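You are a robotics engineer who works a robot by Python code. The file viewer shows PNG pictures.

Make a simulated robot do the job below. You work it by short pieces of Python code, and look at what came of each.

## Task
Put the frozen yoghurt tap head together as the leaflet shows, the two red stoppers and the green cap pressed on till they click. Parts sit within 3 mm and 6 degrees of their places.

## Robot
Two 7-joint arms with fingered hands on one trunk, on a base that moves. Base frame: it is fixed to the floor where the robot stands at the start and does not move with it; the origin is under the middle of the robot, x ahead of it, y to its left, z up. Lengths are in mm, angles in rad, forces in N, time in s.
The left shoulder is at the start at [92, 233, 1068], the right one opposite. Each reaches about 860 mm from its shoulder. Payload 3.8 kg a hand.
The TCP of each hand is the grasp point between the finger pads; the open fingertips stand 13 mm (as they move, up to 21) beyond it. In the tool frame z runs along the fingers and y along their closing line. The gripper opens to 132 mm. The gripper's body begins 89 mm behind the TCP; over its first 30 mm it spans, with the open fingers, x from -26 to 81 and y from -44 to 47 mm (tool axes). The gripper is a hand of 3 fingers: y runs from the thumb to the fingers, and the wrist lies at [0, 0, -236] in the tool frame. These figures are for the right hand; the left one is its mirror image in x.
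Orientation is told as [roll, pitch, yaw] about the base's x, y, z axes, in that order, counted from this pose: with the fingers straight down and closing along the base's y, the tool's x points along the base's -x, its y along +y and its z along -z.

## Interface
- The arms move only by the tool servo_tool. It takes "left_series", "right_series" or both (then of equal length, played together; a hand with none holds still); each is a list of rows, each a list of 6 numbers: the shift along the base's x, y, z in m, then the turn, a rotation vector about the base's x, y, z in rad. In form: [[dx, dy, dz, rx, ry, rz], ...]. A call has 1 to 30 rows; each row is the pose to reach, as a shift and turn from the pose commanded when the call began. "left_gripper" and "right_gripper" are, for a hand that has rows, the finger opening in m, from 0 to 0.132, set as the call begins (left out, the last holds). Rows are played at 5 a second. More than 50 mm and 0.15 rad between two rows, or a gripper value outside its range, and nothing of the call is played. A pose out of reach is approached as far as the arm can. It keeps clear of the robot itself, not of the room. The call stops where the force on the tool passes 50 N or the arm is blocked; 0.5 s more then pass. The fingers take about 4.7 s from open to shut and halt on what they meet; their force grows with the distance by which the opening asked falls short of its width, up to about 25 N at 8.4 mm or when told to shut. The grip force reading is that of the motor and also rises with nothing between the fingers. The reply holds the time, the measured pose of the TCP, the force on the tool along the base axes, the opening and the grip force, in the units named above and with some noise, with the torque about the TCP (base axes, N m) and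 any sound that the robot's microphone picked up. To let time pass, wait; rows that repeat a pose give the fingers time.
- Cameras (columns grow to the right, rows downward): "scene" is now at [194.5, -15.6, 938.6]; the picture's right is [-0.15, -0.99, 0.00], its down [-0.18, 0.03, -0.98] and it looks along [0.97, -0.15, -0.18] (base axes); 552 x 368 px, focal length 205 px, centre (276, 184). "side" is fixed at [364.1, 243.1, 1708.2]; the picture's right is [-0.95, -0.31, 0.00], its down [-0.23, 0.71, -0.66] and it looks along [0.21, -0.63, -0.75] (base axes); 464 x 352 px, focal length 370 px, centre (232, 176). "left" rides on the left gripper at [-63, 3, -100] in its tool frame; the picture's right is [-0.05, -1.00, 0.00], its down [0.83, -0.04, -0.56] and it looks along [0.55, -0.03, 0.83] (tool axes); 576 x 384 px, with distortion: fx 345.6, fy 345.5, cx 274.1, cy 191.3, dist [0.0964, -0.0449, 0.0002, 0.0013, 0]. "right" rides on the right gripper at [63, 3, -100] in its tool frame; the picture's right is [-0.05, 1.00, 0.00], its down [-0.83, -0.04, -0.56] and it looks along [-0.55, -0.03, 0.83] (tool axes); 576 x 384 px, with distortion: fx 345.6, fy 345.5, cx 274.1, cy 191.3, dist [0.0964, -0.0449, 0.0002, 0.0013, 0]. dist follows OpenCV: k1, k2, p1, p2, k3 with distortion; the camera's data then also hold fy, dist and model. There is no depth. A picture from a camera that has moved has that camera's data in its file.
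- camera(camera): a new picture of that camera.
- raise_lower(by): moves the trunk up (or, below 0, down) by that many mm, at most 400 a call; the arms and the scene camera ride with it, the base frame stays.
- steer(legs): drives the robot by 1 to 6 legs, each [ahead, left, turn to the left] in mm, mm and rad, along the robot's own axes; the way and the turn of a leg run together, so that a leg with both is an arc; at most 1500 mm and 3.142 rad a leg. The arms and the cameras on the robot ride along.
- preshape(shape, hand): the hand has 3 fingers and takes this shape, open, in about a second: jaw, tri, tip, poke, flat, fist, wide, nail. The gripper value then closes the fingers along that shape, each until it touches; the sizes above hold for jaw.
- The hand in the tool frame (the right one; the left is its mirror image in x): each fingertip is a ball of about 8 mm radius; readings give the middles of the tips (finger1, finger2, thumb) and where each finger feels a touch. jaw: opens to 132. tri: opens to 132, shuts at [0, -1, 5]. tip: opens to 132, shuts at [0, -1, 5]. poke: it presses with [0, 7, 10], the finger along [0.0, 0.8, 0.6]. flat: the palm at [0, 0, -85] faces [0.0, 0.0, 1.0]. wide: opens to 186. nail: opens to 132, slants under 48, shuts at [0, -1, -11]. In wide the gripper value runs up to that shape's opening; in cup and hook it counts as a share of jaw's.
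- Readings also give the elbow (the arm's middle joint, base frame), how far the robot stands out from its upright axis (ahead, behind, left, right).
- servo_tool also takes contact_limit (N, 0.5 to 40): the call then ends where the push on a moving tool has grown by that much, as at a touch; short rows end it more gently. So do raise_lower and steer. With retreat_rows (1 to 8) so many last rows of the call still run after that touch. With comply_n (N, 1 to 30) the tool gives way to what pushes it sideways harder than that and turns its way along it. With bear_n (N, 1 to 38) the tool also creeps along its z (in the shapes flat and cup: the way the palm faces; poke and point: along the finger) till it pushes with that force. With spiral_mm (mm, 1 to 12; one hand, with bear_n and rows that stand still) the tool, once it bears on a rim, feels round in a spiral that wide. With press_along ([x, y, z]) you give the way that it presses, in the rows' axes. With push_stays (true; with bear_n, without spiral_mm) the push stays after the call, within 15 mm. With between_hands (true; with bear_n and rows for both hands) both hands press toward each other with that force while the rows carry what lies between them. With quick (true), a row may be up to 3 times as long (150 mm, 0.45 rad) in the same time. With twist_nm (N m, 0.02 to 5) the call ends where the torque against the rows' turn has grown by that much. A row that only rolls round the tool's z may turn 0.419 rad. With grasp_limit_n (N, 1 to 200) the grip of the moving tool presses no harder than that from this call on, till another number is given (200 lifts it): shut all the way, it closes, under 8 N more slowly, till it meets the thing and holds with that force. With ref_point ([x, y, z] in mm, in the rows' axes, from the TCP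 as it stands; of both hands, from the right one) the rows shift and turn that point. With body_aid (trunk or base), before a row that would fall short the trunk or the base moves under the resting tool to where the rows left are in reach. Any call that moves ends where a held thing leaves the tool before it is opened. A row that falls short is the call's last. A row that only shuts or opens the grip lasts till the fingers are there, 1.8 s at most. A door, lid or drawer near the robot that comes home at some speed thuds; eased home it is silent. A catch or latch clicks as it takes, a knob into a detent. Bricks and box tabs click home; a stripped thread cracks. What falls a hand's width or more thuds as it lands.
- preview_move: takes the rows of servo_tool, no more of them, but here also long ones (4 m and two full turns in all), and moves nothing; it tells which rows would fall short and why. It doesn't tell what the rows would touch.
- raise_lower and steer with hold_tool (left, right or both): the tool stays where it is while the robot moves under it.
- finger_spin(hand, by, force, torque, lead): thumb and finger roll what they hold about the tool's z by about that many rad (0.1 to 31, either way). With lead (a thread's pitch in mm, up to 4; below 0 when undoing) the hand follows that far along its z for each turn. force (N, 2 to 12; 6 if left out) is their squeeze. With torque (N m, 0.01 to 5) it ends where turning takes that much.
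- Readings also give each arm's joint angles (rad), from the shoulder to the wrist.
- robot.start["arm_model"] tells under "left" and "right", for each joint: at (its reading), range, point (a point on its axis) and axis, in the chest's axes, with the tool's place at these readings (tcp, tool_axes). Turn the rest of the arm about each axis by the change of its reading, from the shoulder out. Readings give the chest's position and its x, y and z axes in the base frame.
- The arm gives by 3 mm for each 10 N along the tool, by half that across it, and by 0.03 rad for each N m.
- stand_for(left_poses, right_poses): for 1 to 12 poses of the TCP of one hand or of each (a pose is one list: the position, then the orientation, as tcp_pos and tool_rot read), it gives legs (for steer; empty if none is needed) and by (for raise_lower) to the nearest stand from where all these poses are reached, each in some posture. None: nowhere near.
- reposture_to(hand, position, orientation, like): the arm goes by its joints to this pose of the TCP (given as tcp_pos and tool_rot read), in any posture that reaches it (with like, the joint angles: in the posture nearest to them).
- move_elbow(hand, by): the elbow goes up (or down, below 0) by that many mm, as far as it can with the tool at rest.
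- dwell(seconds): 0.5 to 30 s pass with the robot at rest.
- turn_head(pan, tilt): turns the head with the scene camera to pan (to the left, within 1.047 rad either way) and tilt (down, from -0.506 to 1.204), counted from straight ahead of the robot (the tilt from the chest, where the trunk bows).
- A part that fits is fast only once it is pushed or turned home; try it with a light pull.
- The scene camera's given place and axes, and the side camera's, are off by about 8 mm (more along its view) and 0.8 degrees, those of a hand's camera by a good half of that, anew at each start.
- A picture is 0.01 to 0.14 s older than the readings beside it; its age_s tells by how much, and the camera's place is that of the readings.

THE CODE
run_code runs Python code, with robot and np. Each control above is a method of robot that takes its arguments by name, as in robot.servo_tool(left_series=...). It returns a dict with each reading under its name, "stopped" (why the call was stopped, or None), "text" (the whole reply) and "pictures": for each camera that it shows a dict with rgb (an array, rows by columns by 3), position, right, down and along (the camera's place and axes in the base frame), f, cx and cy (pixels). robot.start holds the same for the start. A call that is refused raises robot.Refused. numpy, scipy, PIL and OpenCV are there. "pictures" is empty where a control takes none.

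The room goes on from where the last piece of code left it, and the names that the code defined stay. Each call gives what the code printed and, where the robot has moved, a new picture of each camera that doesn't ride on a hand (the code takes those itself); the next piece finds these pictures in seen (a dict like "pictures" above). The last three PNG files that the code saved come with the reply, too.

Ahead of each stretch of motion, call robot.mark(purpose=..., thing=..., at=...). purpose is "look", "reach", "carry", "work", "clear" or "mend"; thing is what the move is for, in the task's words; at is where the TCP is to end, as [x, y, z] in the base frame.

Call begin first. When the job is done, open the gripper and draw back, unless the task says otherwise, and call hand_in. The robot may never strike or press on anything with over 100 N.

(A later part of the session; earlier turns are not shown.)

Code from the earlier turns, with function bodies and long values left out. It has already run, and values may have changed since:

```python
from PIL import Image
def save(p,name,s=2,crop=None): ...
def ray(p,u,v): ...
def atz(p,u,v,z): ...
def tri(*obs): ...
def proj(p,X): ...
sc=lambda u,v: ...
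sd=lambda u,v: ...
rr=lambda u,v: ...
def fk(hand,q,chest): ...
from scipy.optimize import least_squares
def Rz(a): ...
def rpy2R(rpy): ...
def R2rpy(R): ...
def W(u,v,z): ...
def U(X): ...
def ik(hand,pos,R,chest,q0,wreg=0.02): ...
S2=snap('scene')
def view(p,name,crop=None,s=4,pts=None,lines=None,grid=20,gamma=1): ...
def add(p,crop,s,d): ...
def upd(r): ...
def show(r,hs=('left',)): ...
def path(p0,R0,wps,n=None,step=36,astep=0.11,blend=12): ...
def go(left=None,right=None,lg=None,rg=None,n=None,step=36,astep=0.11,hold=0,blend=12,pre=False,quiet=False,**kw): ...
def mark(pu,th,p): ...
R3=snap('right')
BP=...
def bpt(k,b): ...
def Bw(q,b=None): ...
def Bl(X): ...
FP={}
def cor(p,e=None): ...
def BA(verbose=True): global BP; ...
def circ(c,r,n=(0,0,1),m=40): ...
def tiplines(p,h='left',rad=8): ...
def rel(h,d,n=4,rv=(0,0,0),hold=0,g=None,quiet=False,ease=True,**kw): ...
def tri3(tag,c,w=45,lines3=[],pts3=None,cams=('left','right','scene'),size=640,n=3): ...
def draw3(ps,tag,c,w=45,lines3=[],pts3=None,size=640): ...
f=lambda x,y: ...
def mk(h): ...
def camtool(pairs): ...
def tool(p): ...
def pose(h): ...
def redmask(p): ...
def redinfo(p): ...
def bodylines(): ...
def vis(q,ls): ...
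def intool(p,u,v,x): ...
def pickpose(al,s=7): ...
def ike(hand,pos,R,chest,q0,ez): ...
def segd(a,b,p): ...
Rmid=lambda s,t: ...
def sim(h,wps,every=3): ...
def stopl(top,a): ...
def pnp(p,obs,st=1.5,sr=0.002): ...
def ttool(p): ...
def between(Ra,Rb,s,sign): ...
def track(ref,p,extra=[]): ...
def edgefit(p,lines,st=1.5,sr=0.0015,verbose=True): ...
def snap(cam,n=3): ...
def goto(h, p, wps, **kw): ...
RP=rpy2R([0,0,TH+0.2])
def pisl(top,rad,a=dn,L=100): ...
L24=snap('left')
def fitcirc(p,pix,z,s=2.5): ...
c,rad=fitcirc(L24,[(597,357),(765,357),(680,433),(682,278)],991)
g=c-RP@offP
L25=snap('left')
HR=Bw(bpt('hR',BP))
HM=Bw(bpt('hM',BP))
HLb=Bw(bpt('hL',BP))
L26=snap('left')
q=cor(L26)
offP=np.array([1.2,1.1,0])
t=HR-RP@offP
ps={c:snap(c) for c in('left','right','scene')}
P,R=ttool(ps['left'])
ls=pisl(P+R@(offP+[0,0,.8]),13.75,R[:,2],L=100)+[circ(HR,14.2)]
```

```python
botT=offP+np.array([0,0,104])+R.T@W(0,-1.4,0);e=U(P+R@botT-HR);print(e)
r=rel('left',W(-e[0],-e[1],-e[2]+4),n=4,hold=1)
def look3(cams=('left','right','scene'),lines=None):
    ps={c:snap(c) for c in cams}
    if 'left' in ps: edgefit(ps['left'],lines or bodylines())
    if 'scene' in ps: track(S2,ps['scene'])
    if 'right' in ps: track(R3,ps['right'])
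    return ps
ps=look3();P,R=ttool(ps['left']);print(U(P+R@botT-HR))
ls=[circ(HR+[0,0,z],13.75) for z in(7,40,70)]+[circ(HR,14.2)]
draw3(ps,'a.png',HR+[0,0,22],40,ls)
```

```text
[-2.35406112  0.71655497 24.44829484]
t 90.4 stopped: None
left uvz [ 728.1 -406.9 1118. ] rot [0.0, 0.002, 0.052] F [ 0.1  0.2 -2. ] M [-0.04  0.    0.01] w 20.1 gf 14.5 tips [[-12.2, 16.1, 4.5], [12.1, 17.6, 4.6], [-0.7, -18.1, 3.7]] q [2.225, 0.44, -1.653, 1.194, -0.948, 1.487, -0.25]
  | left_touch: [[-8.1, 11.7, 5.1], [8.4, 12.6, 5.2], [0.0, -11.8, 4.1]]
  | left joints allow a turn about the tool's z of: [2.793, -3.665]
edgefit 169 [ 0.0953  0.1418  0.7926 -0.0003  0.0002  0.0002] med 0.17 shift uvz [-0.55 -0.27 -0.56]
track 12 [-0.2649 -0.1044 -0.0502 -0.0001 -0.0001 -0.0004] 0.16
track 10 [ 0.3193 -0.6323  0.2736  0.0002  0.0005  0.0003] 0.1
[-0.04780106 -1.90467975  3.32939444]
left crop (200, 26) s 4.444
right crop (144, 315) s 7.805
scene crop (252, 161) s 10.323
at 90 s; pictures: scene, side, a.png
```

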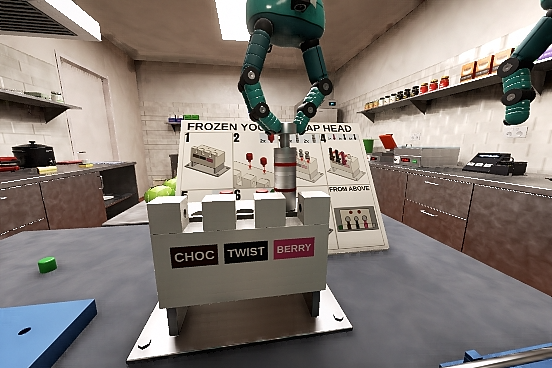

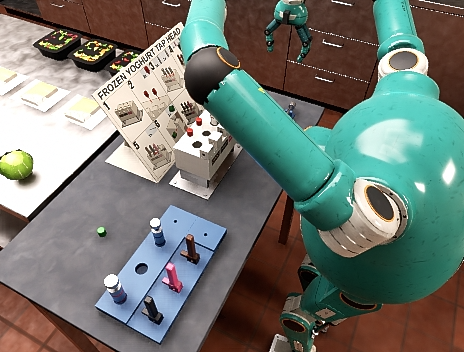

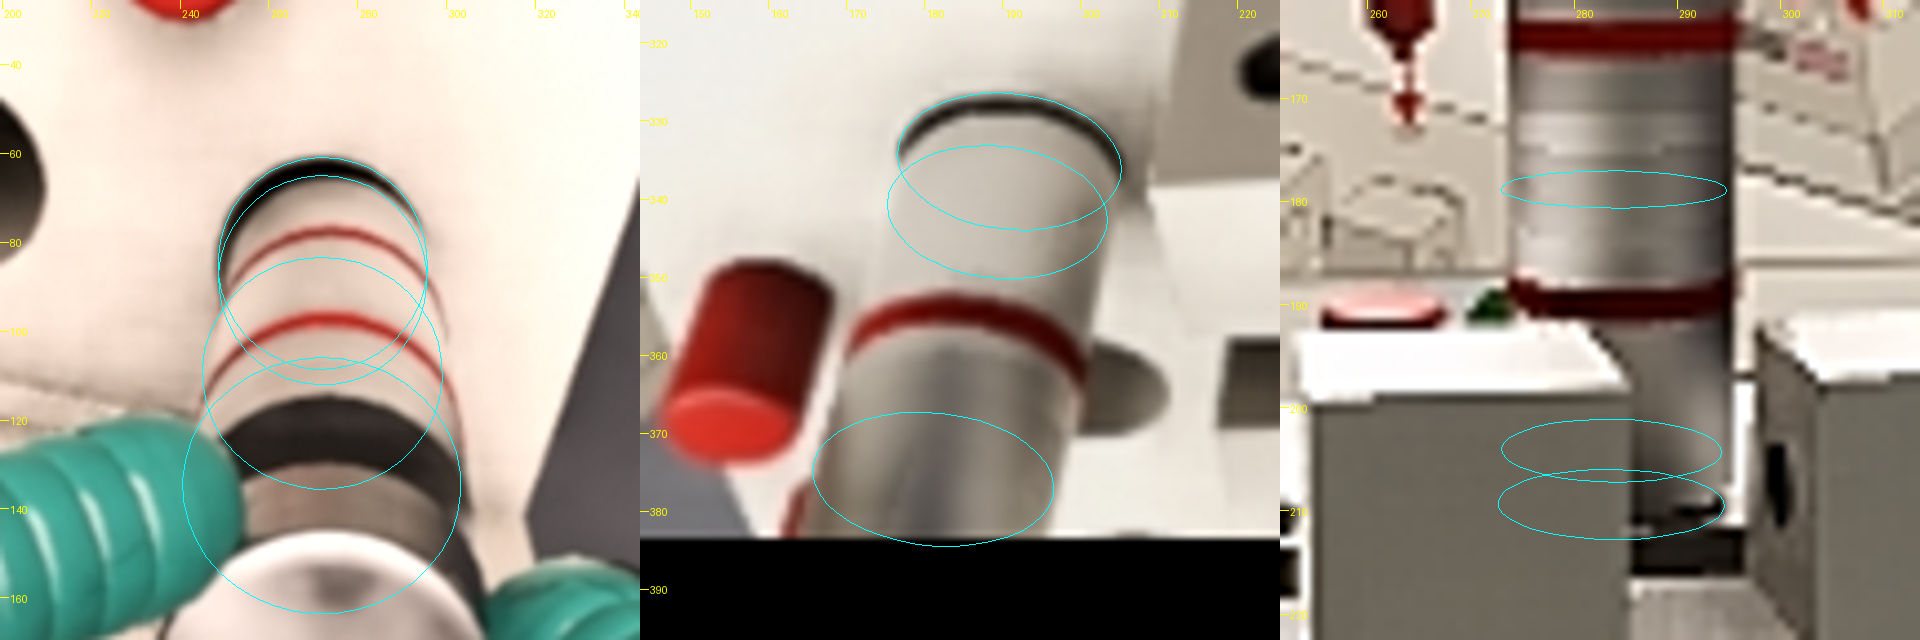

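```python
def insert(d,zs,lim=5,h='left'):
    rows=[[d[0]/1000,d[1]/1000,-z/1000,0,0,0] for z in zs]
    r=upd(robot.servo_tool(**{h+'_series':rows},contact_limit=lim));show(r,[h]);return r
r=insert(W(0.1,1.1,0),[1,3,6,10,15,25,35,45,55,62,66,69,72,75,78])
ps=look3();P,R=ttool(ps['left']);print(U(P+R@botT-HR))
draw3(ps,'a.png',HR+[0,0,22],50,[circ(HR,14.2)])
```

```text
t 94.9 stopped: stopped in row 15 (left hand): the force on the tool changed by as much as was asked; the commanded pose now lies on the row's line, as far along as the tool got
left uvz [ 728.5 -405.  1047. ] rot [-0.002, 0.002, 0.052] F [-0.8 -2.6 -0.7] M [-0.06 -0.02  0.  ] w 20.1 gf 13.6 tips [[-12.2, 16.1, 4.5], [12.1, 17.6, 4.6], [-0.7, -18.1, 3.7]] q [2.129, 0.431, -1.695, 1.297, -1.028, 1.349, -0.194]
  | left_touch: [[-7.8, 12.3, 5.3], [9.6, 13.3, 4.6], [-0.9, -11.9, 4.1]]
  | left joints allow a turn about the tool's z of: [2.793, -3.665]
  | stopped in row 15 (left hand): the force on the tool changed by as much as was asked; the commanded pose now lies on the row's line, as far along as the tool got
edgefit 160 [-0.1508 -0.1957 -0.3016  0.0002  0.     -0.0004] med 0.32 shift uvz [0.31 0.23 0.12]
track 12 [-0.3978 -0.0812  0.0683 -0.0002 -0.0002 -0.0003] 0.18
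track 9 [ 0.2025 -0.4129  0.3015  0.0003  0.0003  0.0001] 0.14
[ -0.07272391  -0.80414471 -68.38782374]
left crop (145, 33) s 2.462
right crop (134, 305) s 6.275
scene crop (244, 153) s 8.205
at 95 s; pictures: scene, side, a.png
```

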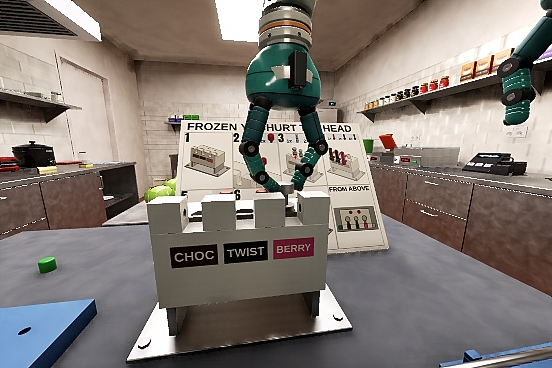

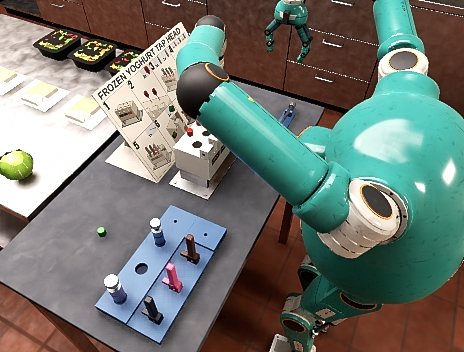

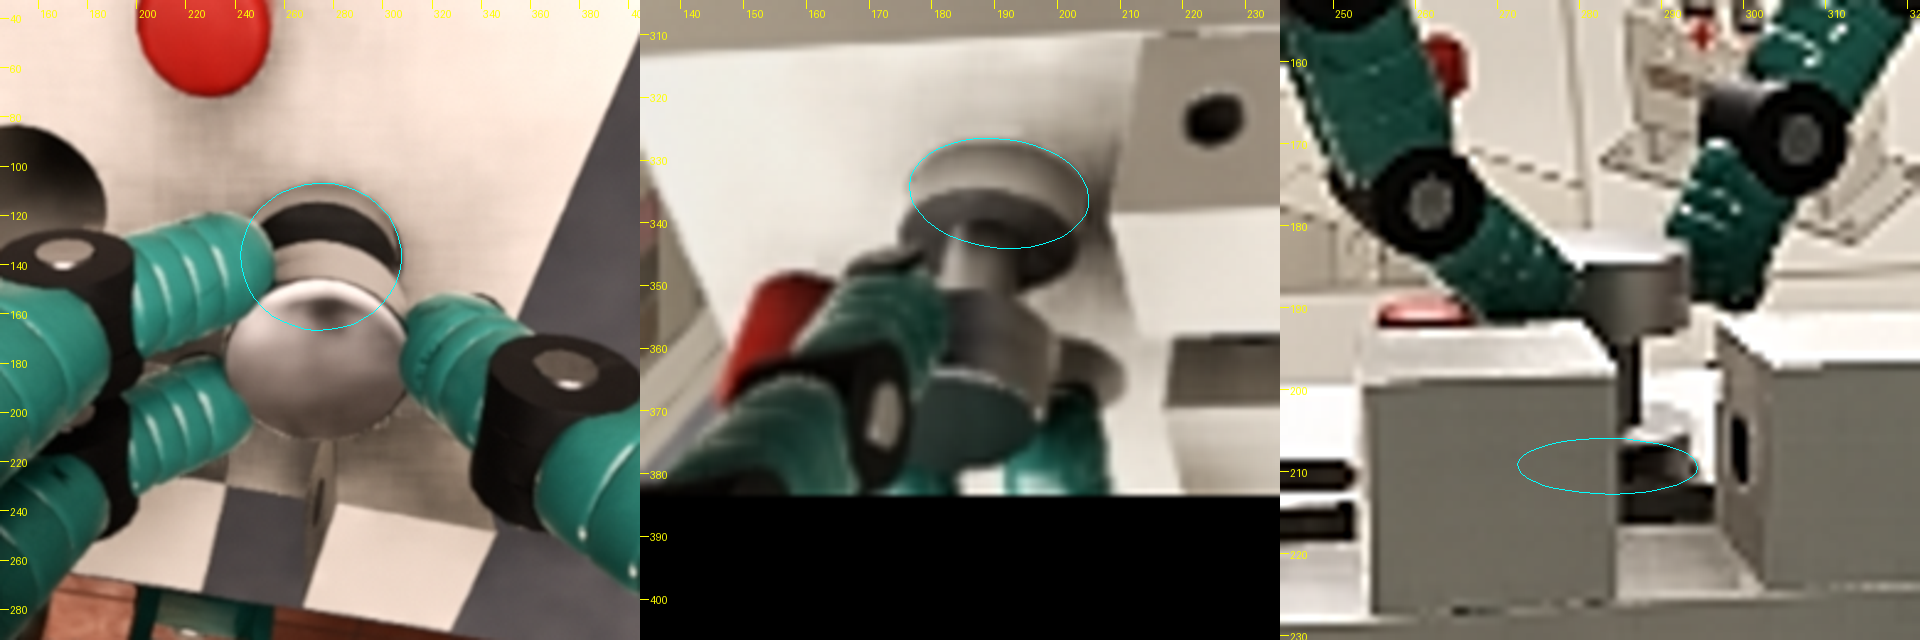

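```python
P,R=pose('left');mark('clear','piston',P+[0,0,30])
r=rel('left',W(0,-0.6,0),n=1,g=31,hold=1,quiet=True)
pi=W(693.8,-55.2,991);offB=np.array([0.3,1.3,0])
mark('reach','thin piston',pi)
r=go([(P+W(0,-.6,30),RP),(W(720,-300,1085),RP),(W(698,-110,1060),RP),(pi+[0,0,24]-RP@offB,RP)],lg=34,blend=15,hold=1)
L27=snap('left');q=cor(L27)
view(L27,'a.png',None,2.5,lines=vis(q,pisl(pi,11.8,L=88.4)),pts=proj(q,[FP[k] for k in('haBr','haPk','haBk','trFL','trFI','trI','trBR','trFR')]))
```

```text
t 99.5 stopped: None
left uvz [ 695.7  -57.6 1014.8] rot [-0.002, 0.002, 0.052] F [ 0.2  0.1 -0.1] M [ 0.01 -0.03 -0.02] w 33.5 gf 0.1 tips [[-10.7, 24.5, 5.8], [11.8, 24.8, 5.4], [-0.4, -25.8, 4.5]] q [1.991, 1.379, -1.847, 1.923, -1.239, 1.29, -0.55]
  | left joints allow a turn about the tool's z of: [2.443, -3.665]
at 100 s; pictures: scene, side, a.png
```

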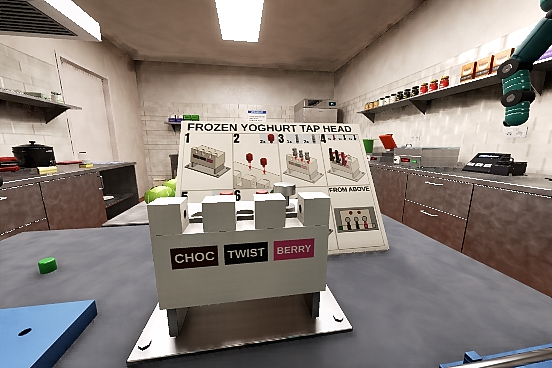

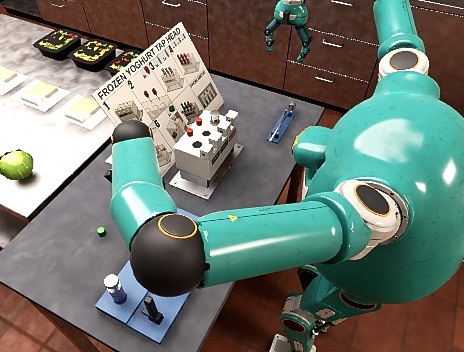

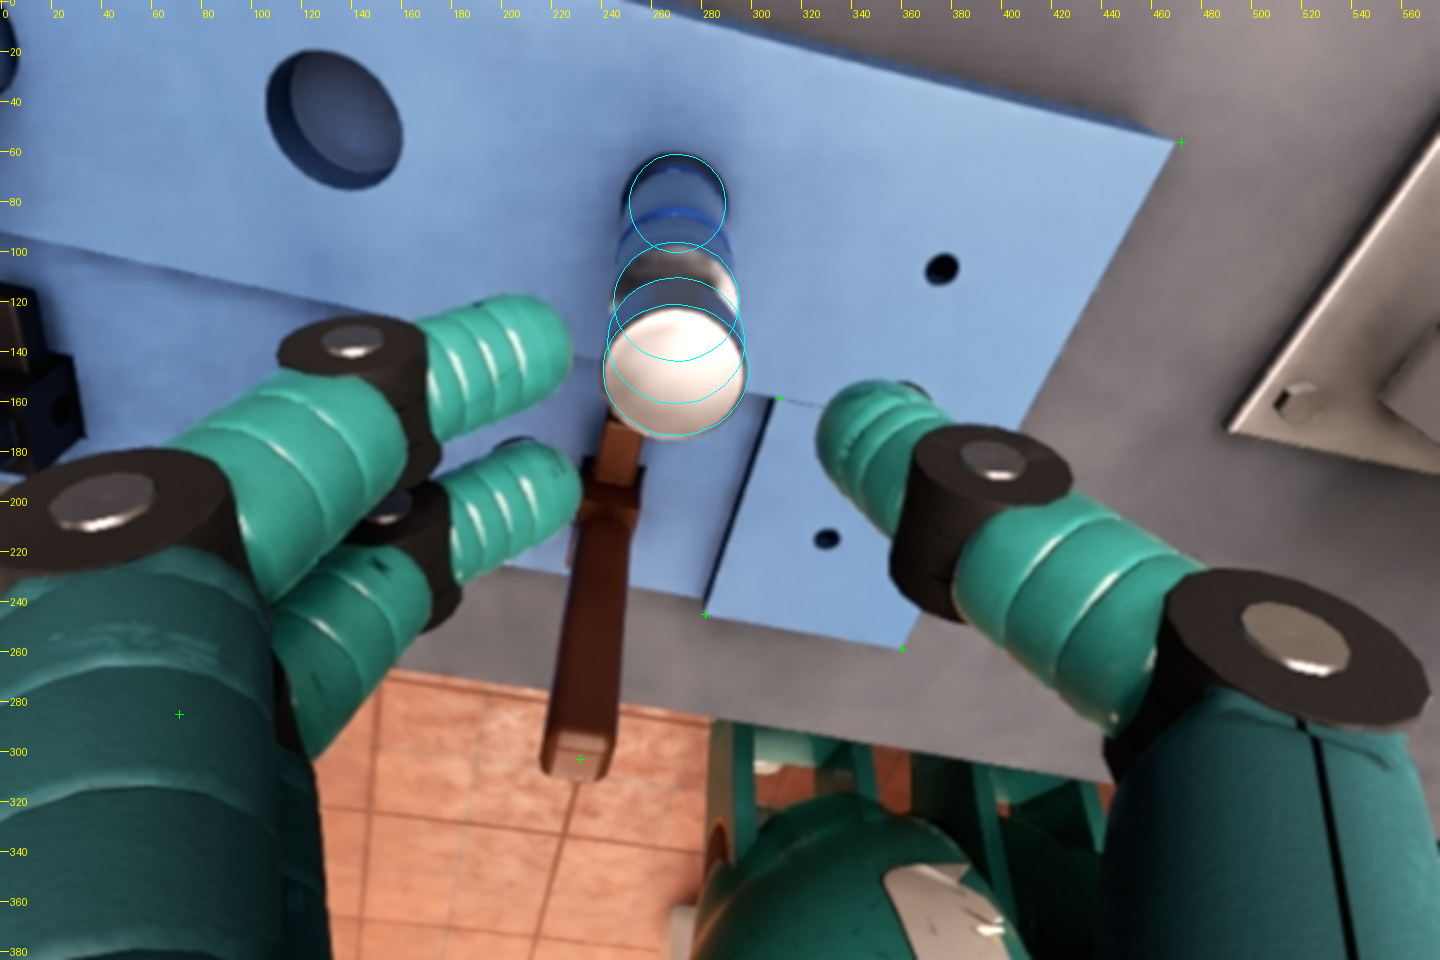

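```python
px=lambda x,y,s=2.5:(x/s-.5,y/s-.5)
print(pnp(L27,[(FP['trBR'],px(1175,143)),(FP['trI'],px(775,398)),(FP['trFI'],px(704,614)),(FP['trFR'],px(900,649)),(FP['piB'],px(674,374)),(FP['st2']-[0,0,16],px(942,269)),(FP['st1']-[0,0,16],px(826,539))]))
print(U(ttool(L27)[0]-tool(L27)[0]))
c,rad=fitcirc(L27,[(602,374),(747,374),(673,440),(675,308)],991);print(U(c),rad)
g=c-RP@offB;g[2]=990.3
r=goto('left',L27,[(g+[0,0,15],RP),(g,RP)],lg=30,n=5,blend=3,quiet=True)
r=rel('left',[0,0,0],n=1,g=0,hold=3,grasp_limit_n=13)
a=view(snap('left'),'a.png',(190,50,360,230),4)
mark('carry','thin piston',HM+[0,0,35])
r=rel('left',[0,0,9],n=3,hold=1)
L28=snap('left');q=cor(L28);P,R=tool(L28)
b=view(L28,'a.png',(190,50,360,230),4,lines=vis(q,pisl(P+R@(offB+[0,0,-.5]),11.8,R[:,2],L=82)))
def cat(ims,name):
    im=Image.new('RGB',(sum(i.width for i in ims),max(i.height for i in ims)));x=0
    for i in ims: im.paste(i,(x,0));x+=i.width
    im.save(name)
cat([a,b],'a.png')
```

```text
(array([ 0.66936404,  0.22522566, -0.60362032,  0.00013426,  0.00077737,  0.00040666]), array([ 0.21344178, -0.05279343,  0.38347744,  0.17496396, -0.49595887,  0.05069283, -0.18404401, -0.20867042, -0.14910599, -0.06661181, -0.34955945,  0.27034518,
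        0.69021236, -0.16278488]))
[ 0.35062496 -0.69881874  0.61941567]
[693.07379054 -55.9120197  991.        ] 11.916722637493796
t 102.5 stopped: None
left uvz [694.7 -54.5 988.8] rot [0.004, -0.006, 0.051] F [-0.2  0.2 -0.4] M [-0.02  0.04  0.  ] w 15.0 gf 12.6 tips [[-12.2, 15.1, 5.4], [11.8, 15.6, 5.1], [0.3, -16.7, 3.6]] q [1.946, 1.372, -1.861, 1.948, -1.297, 1.236, -0.522]
  | left_mean force: [0.12, 0.05, 0.04]
  | left_touch: [[-8.1, 10.9, 5.4], [7.5, 11.5, 5.6], [0.0, -9.5, 3.8]]
  | right_mean force: [-0.1, 0.02, -0.3]
  | left joints allow a turn about the tool's z of: [2.443, -3.665]
t 103.6 stopped: None
left uvz [693.4 -57.1 999.4] rot [0.004, -0.008, 0.051] F [-0.6  1.  -1.9] M [0.03 0.   0.04] w 15.0 gf 13.2 tips [[-12.2, 15.1, 5.4], [11.8, 15.6, 5.1], [0.3, -16.7, 3.6]] q [1.96, 1.377, -1.85, 1.948, -1.285, 1.255, -0.524]
  | left_touch: [[-7.9, 10.6, 4.5], [8.4, 12.3, 4.7], [0.3, -9.0, 4.0]]
  | left joints allow a turn about the tool's z of: [2.443, -3.665]
at 104 s; pictures: scene, side, a.png
```

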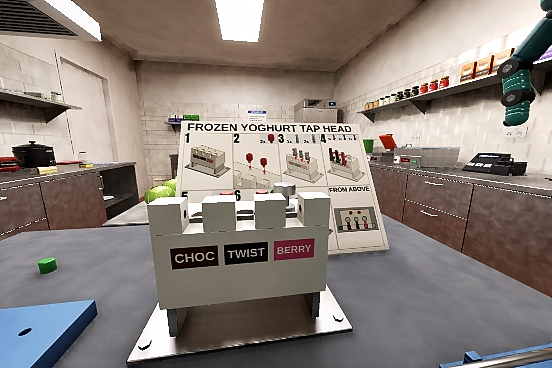

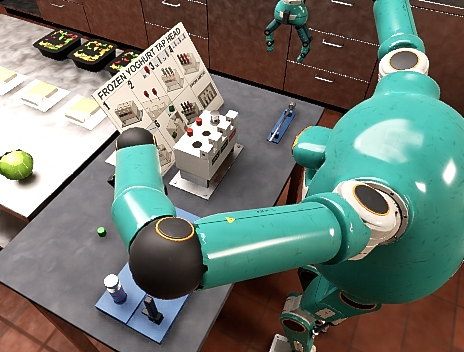

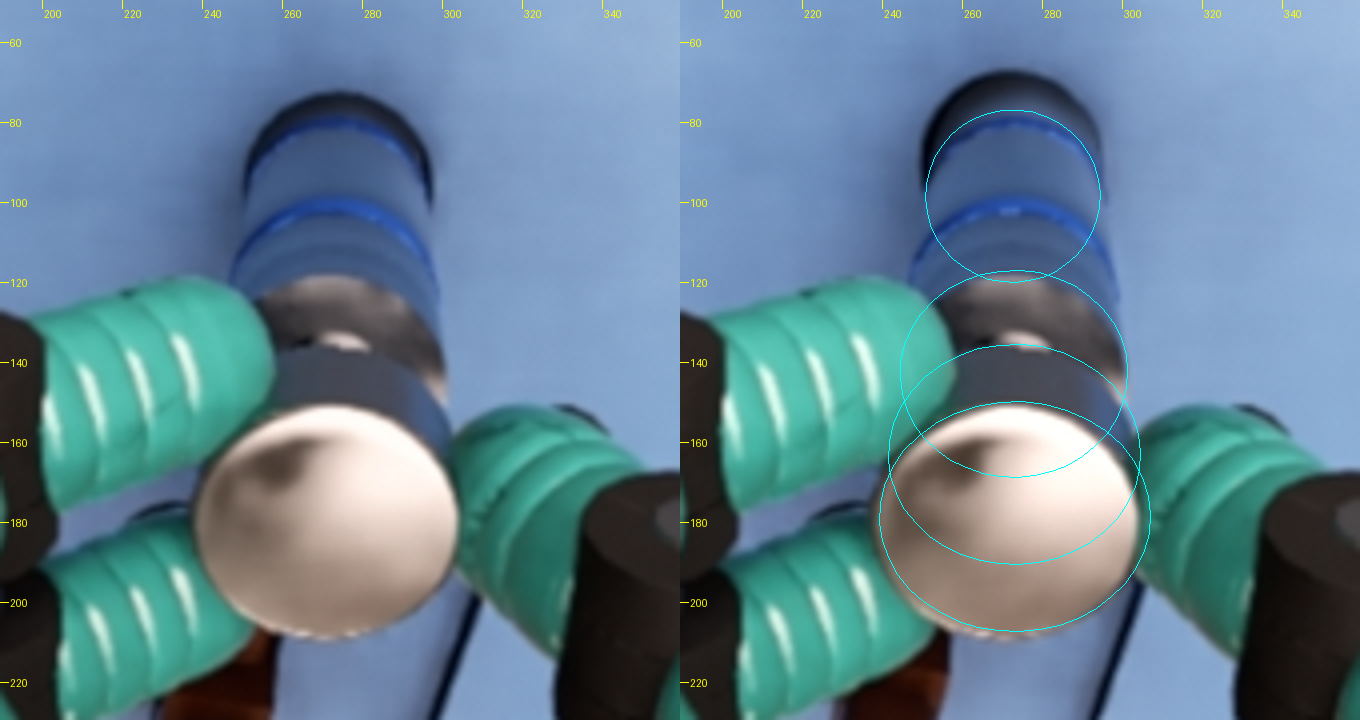

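```python
botT=np.array([0.5,0.9,103]);t=HM-RP@botT
r=go([(P+[0,0,30],RP),(W(715,-120,1110),RP),(W(728,-230,1145),RP),(t+W(0,30,35),RP),(t+[0,0,10],RP)],step=26,blend=20,hold=1)
ps=look3();P,R=ttool(ps['left']);print(U(P+R@botT-HM))
ls=[circ(HM+[0,0,z],11.9) for z in(13,45,75)]+[circ(HM,12.15)]
draw3(ps,'a.png',HM+[0,0,25],40,ls)
```

```text
t 107.4 stopped: None
left uvz [ 727.3 -355.  1122.6] rot [-0.001, 0.002, 0.051] F [ 0.2 -0.3 -1.3] M [ 0.01 -0.01  0.  ] w 15.0 gf 12.5 tips [[-12.2, 15.1, 5.4], [11.8, 15.6, 5.1], [0.3, -16.7, 3.6]] q [2.222, 0.599, -1.662, 1.358, -0.962, 1.47, -0.253]
  | left_touch: [[-8.2, 11.9, 5.0], [8.0, 12.0, 4.8], [-0.5, -9.0, 3.4]]
  | left joints allow a turn about the tool's z of: [2.793, -3.84]
edgefit 174 [-0.054  -0.0745  0.3995 -0.     -0.0013  0.0003] med 0.17 shift uvz [-0.21  0.16 -0.37]
track 12 [-0.2773 -0.2362 -0.1411 -0.0001 -0.0001 -0.0005] 0.23
track 10 [ 0.0507 -0.3744 -0.0566  0.0009  0.0011 -0.0001] 0.17
[-0.18165742  0.30289306  9.32374748]
left crop (203, 25) s 4.507
right crop (156, 350) s 8.421
scene crop (212, 159) s 10.0
at 107 s; pictures: scene, side, a.png
```

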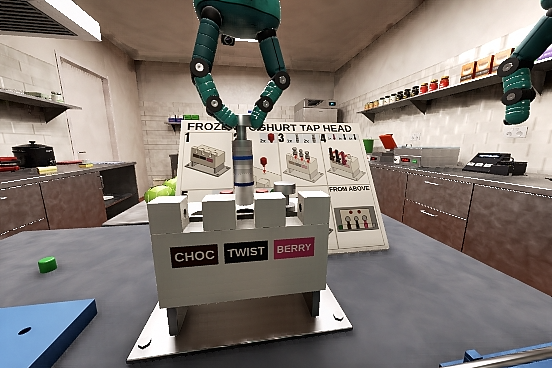

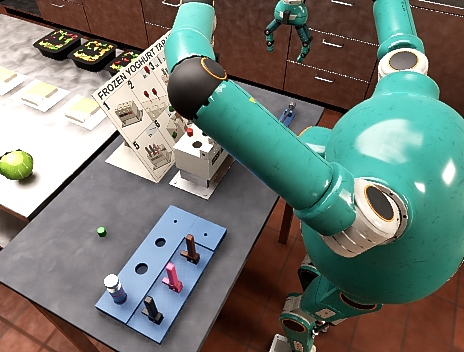

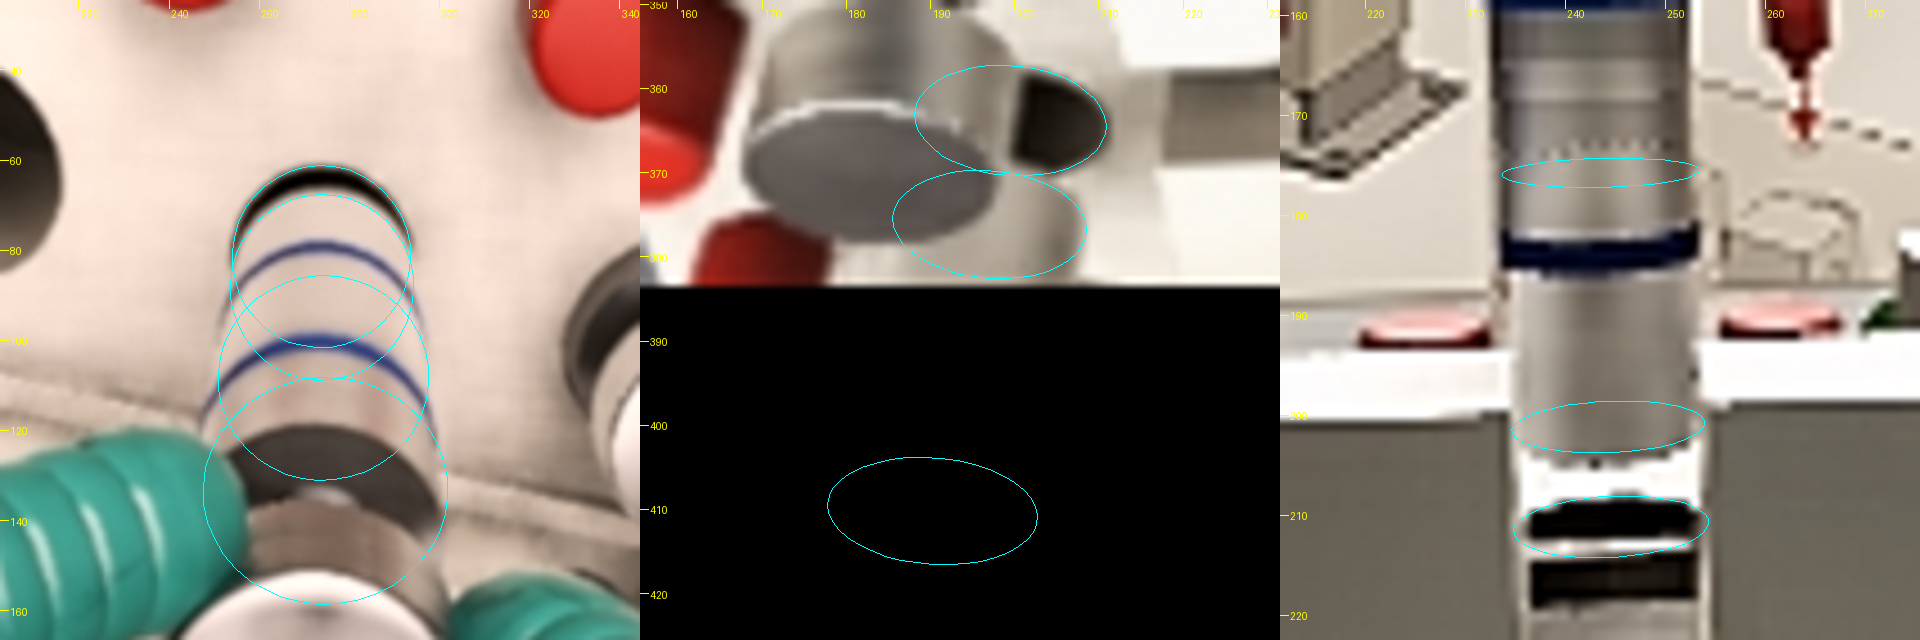

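```python
r=insert(W(0.1,-0.5,0),[3,7,10,13,17,25,35,45,55,65,72,76,79,82,85])
ps=look3(('left','scene'));P,R=ttool(ps['left']);print(U(P+R@botT-HM))
draw3(ps,'a.png',HM+[0,0,25],70,[circ(HM+[0,0,35],11.9),circ(HR+[0,0,35],13.9)],size=800)
```

```text
t 112.1 stopped: stopped in row 15 (left hand): the force on the tool changed by as much as was asked; the commanded pose now lies on the row's line, as far along as the tool got
left uvz [ 727.4 -357.2 1043.6] rot [-0.001, 0.002, 0.051] F [ 0.5 -2.5 -1.1] M [ 0.02  0.01 -0.02] w 15.1 gf 12.1 tips [[-12.2, 15.1, 5.4], [12.2, 15.1, 5.3], [0.3, -16.7, 3.6]] q [2.121, 0.574, -1.726, 1.456, -1.045, 1.307, -0.199]
  | left_touch: [[-7.6, 11.4, 5.0], [7.9, 11.5, 5.1], [0.1, -9.8, 3.6]]
  | left joints allow a turn about the tool's z of: [2.793, -3.84]
  | stopped in row 15 (left hand): the force on the tool changed by as much as was asked; the commanded pose now lies on the row's line, as far along as the tool got
edgefit 211 [-1.2391  0.0253  0.7964  0.0001  0.0003  0.0001] med 0.24 shift uvz [-0.74  1.05 -0.65]
track 12 [-0.2886 -0.1484  0.0028 -0.0001 -0.0001 -0.0002] 0.2
[ -0.67010132  -0.44776438 -70.46667456]
left crop (83, -22) s 2.105
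scene crop (187, 136) s 7.143
at 112 s; pictures: scene, side, a.png
```

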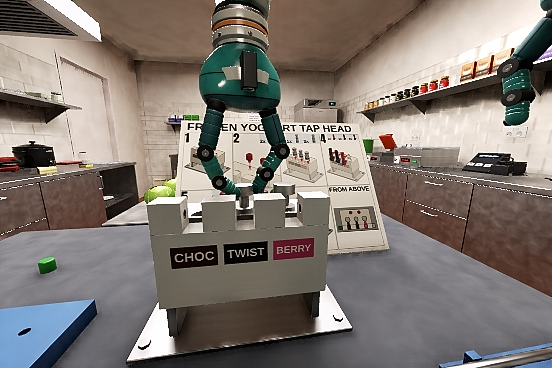

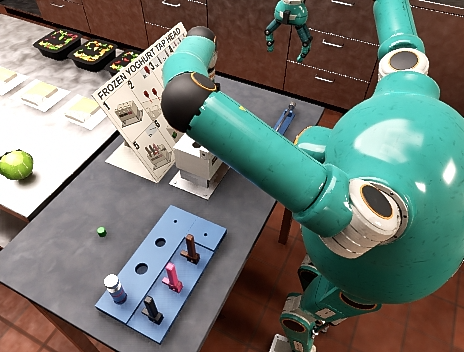

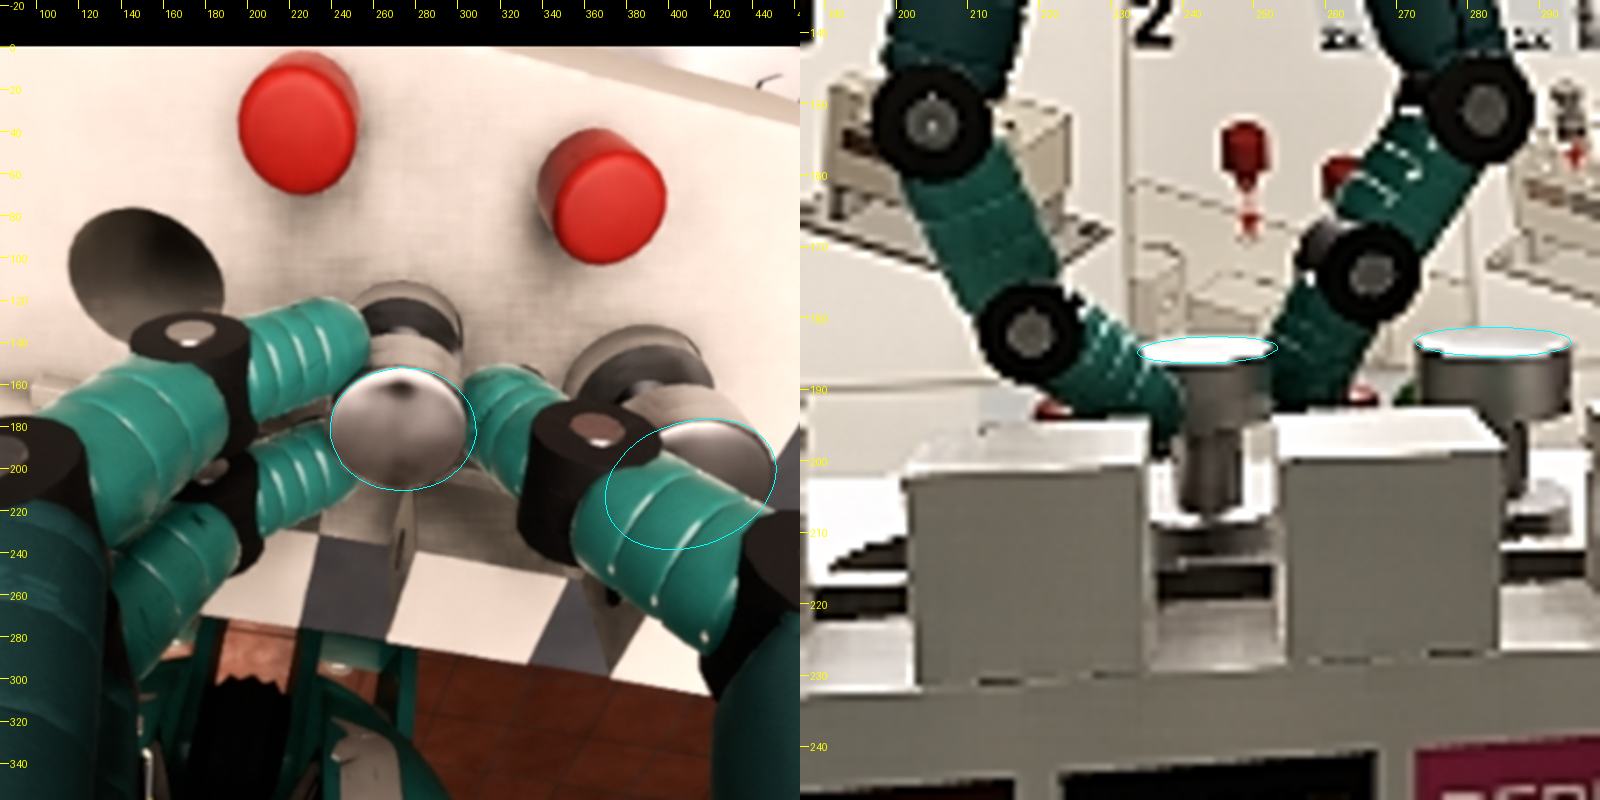

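```python
P,R=pose('left');mark('clear','thin piston',P+[0,0,30])
r=rel('left',W(0,-0.5,0),n=1,g=25,hold=1,quiet=True)
pi=W(692.5,104.5,991);offP=np.array([0.8,1.2,0])
mark('reach','piston',pi)
r=go([(P+W(0,-.5,25),RP)],n=3,quiet=True)
r=go([(W(722,-300,1085),RP),(W(697,45,1060),RP),(pi+[0,0,24]-RP@offP,RP)],lg=38,blend=15,hold=1)
L29=snap('left');q=cor(L29)
view(L29,'a.png',None,2.5,lines=vis(q,pisl(pi,13.9,L=88.4)),pts=proj(q,[FP[k] for k in('haBr','haPk','haBk','trFL','trFI','trI','trBL')]))
```

```text
t 117.9 stopped: None
left uvz [ 693.2  103.  1012.2] rot [-0.005, -0.006, 0.049] F [-0.1 -1.   0.6] M [ 0.02 -0.03 -0.02] w 35.5 gf 0.0 tips [[-11.8, 26.1, 5.7], [12.8, 27.0, 6.1], [0.1, -28.4, 4.4]] q [1.925, 1.641, -1.897, 1.723, -1.253, 1.342, -1.012]
  | left joints allow a turn about the tool's z of: [1.92, -4.014]
at 118 s; pictures: scene, side, a.png
```

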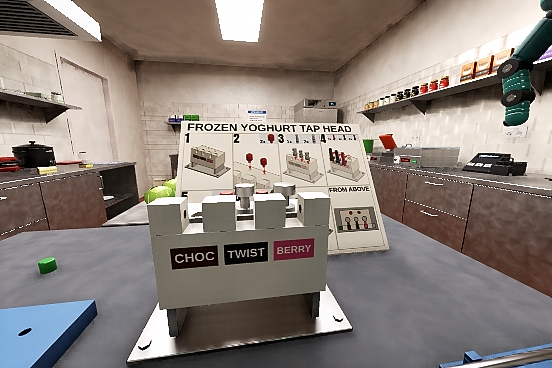

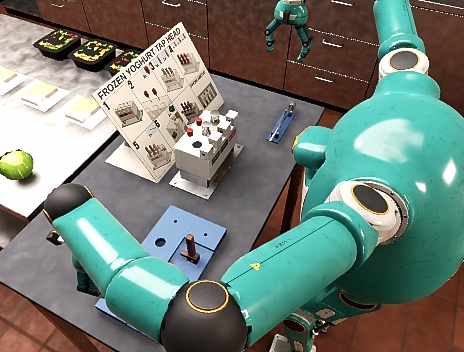

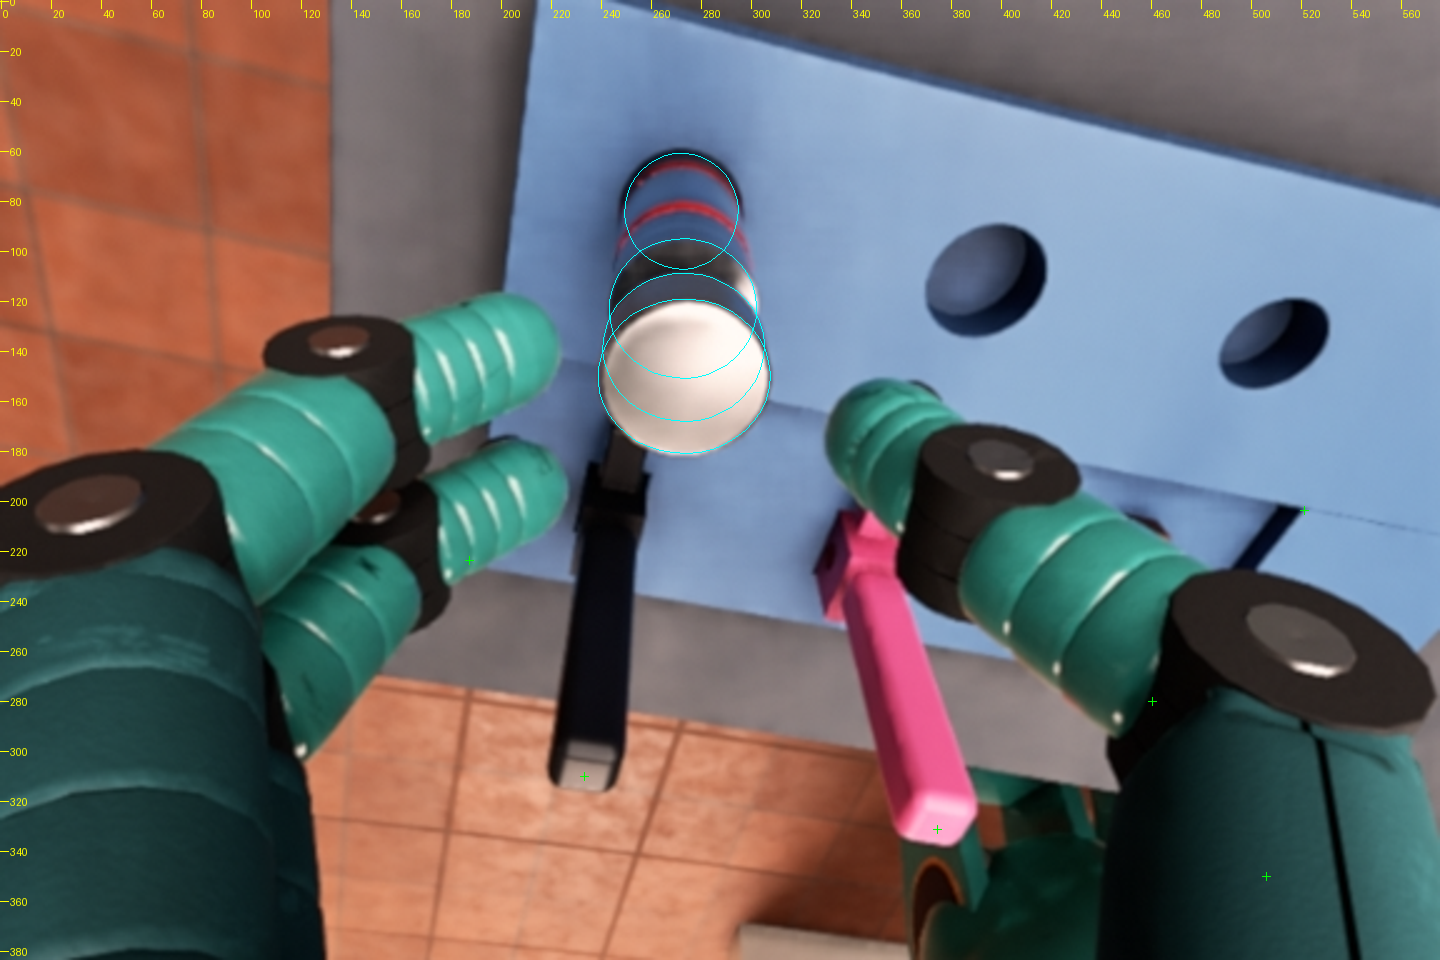

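```python
c,rad=fitcirc(L29,[(600,378),(770,378),(684,457),(686,300)],991);print(U(c),rad)
g=c-RP@offP;g[2]=990.3
r=goto('left',L29,[(g+[0,0,14],RP),(g,RP)],n=5,blend=3,quiet=True)
r=rel('left',[0,0,0],n=1,g=0,hold=3,grasp_limit_n=14)
a=view(snap('left'),'a.png',(190,50,360,230),4)
mark('carry','piston',HLb+[0,0,35])
r=rel('left',[0,0,9],n=3,hold=1)
L30=snap('left');q=cor(L30);P,R=tool(L30)
b=view(L30,'a.png',(190,50,360,230),4,lines=vis(q,pisl(P+R@(offP+[0,0,-.5]),13.9,R[:,2],L=80)))
cat([a,b],'a.png')
```

```text
[692.10713995 104.27668647 991.        ] 13.96835819478604
t 121.3 stopped: None
left uvz [693.8 103.5 990. ] rot [0.001, -0.001, 0.049] F [ 0.   0.5 -0.4] M [ 0.   -0.01  0.  ] w 18.5 gf 12.9 tips [[-12.4, 16.9, 5.2], [12.2, 18.3, 5.1], [-0.2, -18.2, 3.7]] q [1.88, 1.625, -1.908, 1.731, -1.274, 1.29, -0.998]
  | left_mean force: [-0.07, 0.0, 0.28]
  | left_touch: [[-7.6, 13.3, 5.6], [8.7, 14.1, 4.7], [0.1, -12.2, 4.5]]
  | right_mean force: [0.02, 0.06, -0.01]
  | left joints allow a turn about the tool's z of: [1.92, -4.014]
t 122.3 stopped: None
left uvz [692.1 104.7 999.9] rot [0.001, -0.001, 0.049] F [ 0.3  0.7 -1.9] M [-0.02  0.04 -0.04] w 17.7 gf 14.5 tips [[-12.4, 16.9, 5.2], [11.7, 19.0, 6.3], [-0.2, -18.2, 3.7]] q [1.894, 1.634, -1.895, 1.731, -1.269, 1.318, -1.002]
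  | left_touch: [[-8.6, 12.4, 5.2], [8.3, 13.6, 4.9], [0.2, -11.7, 3.9]]
  | left joints allow a turn about the tool's z of: [1.92, -4.014]
at 122 s; pictures: scene, side, a.png
```

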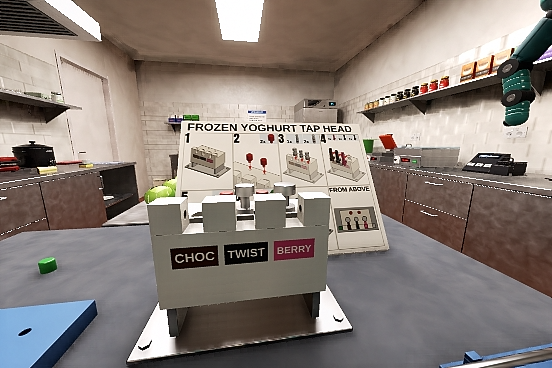

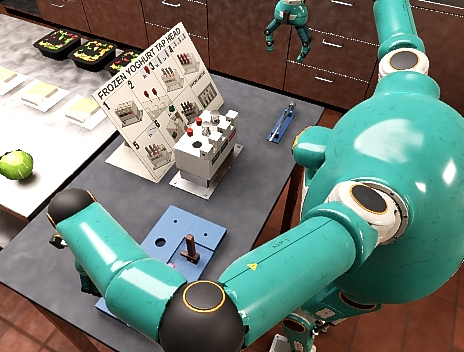

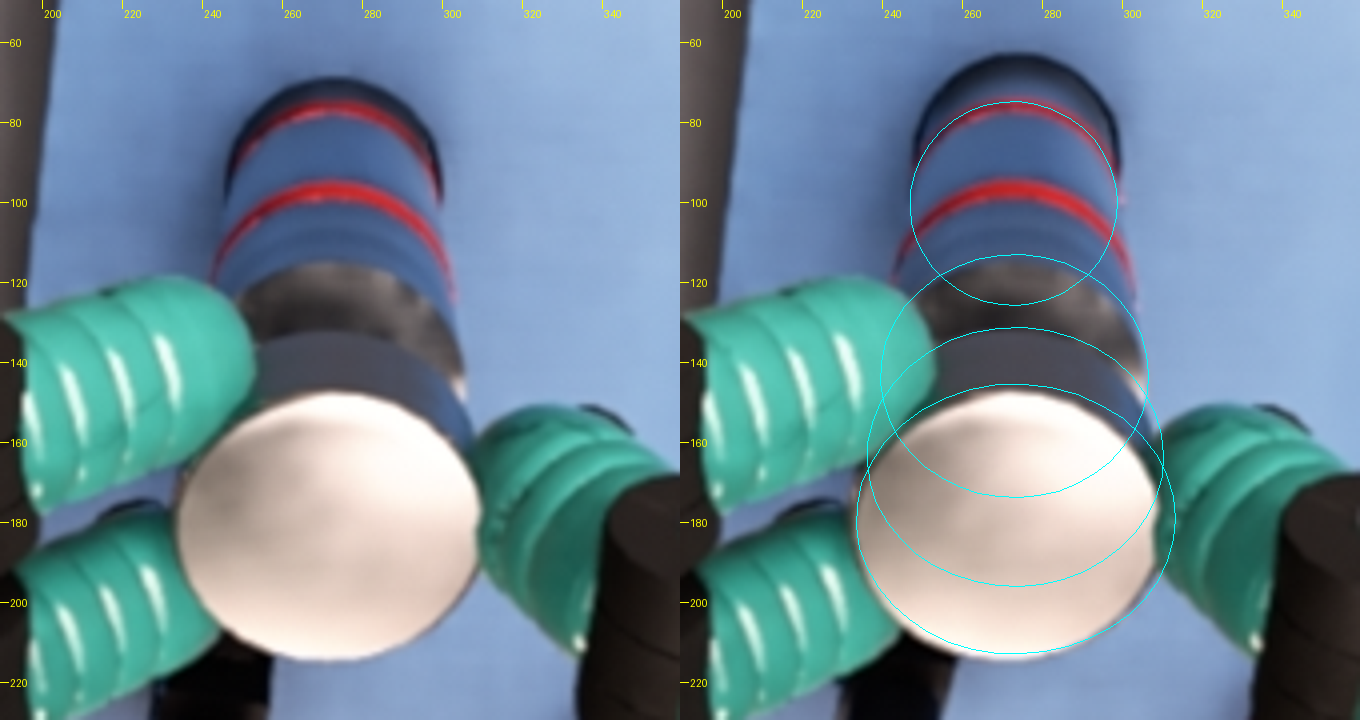

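```python
botT=np.array([1.0,0.6,103]);t=HLb-RP@botT
r=go([(P+[0,0,30],RP),(W(708,10,1095),RP),(W(727,-190,1145),RP),(t+W(0,30,35),RP),(t+[0,0,10],RP)],step=28,blend=20,hold=1)
def bl2(): 
    b=bodylines();return [b[0]]+b[5:]
ps=look3(('left','scene'),bl2());P,R=ttool(ps['left']);print(U(P+R@botT-HLb))
ls=[circ(HLb+[0,0,z],13.9) for z in(13,45,75)]+[circ(HLb,14.2)]
draw3(ps,'a.png',HLb+[0,0,25],40,ls,size=800)
```

```text
t 126.5 stopped: None
left uvz [ 726.6 -304.4 1122.9] rot [0.001, 0.0, 0.051] F [-0.3 -0.3 -2.4] M [ 0.02 -0.03 -0.01] w 17.6 gf 13.7 tips [[-12.4, 16.9, 5.2], [11.7, 19.0, 6.3], [-0.2, -18.2, 3.7]] q [2.225, 0.738, -1.705, 1.485, -0.969, 1.443, -0.286]
  | left_touch: [[-7.5, 12.9, 5.0], [8.9, 14.6, 5.1], [0.4, -11.7, 3.6]]
  | left joints allow a turn about the tool's z of: [2.793, -3.84]
edgefit 104 [-0.2691 -0.0079  1.28   -0.0002 -0.0022  0.0006] med 0.45 shift uvz [-0.83  0.33 -1.06]
track 11 [-0.2049 -0.1923  0.1426 -0.0006 -0.0003 -0.0006] 0.23
[-0.57984123  1.02191948  8.69488195]
left crop (204, 25) s 5.634
scene crop (169, 160) s 12.121
at 127 s; pictures: scene, side, a.png
```

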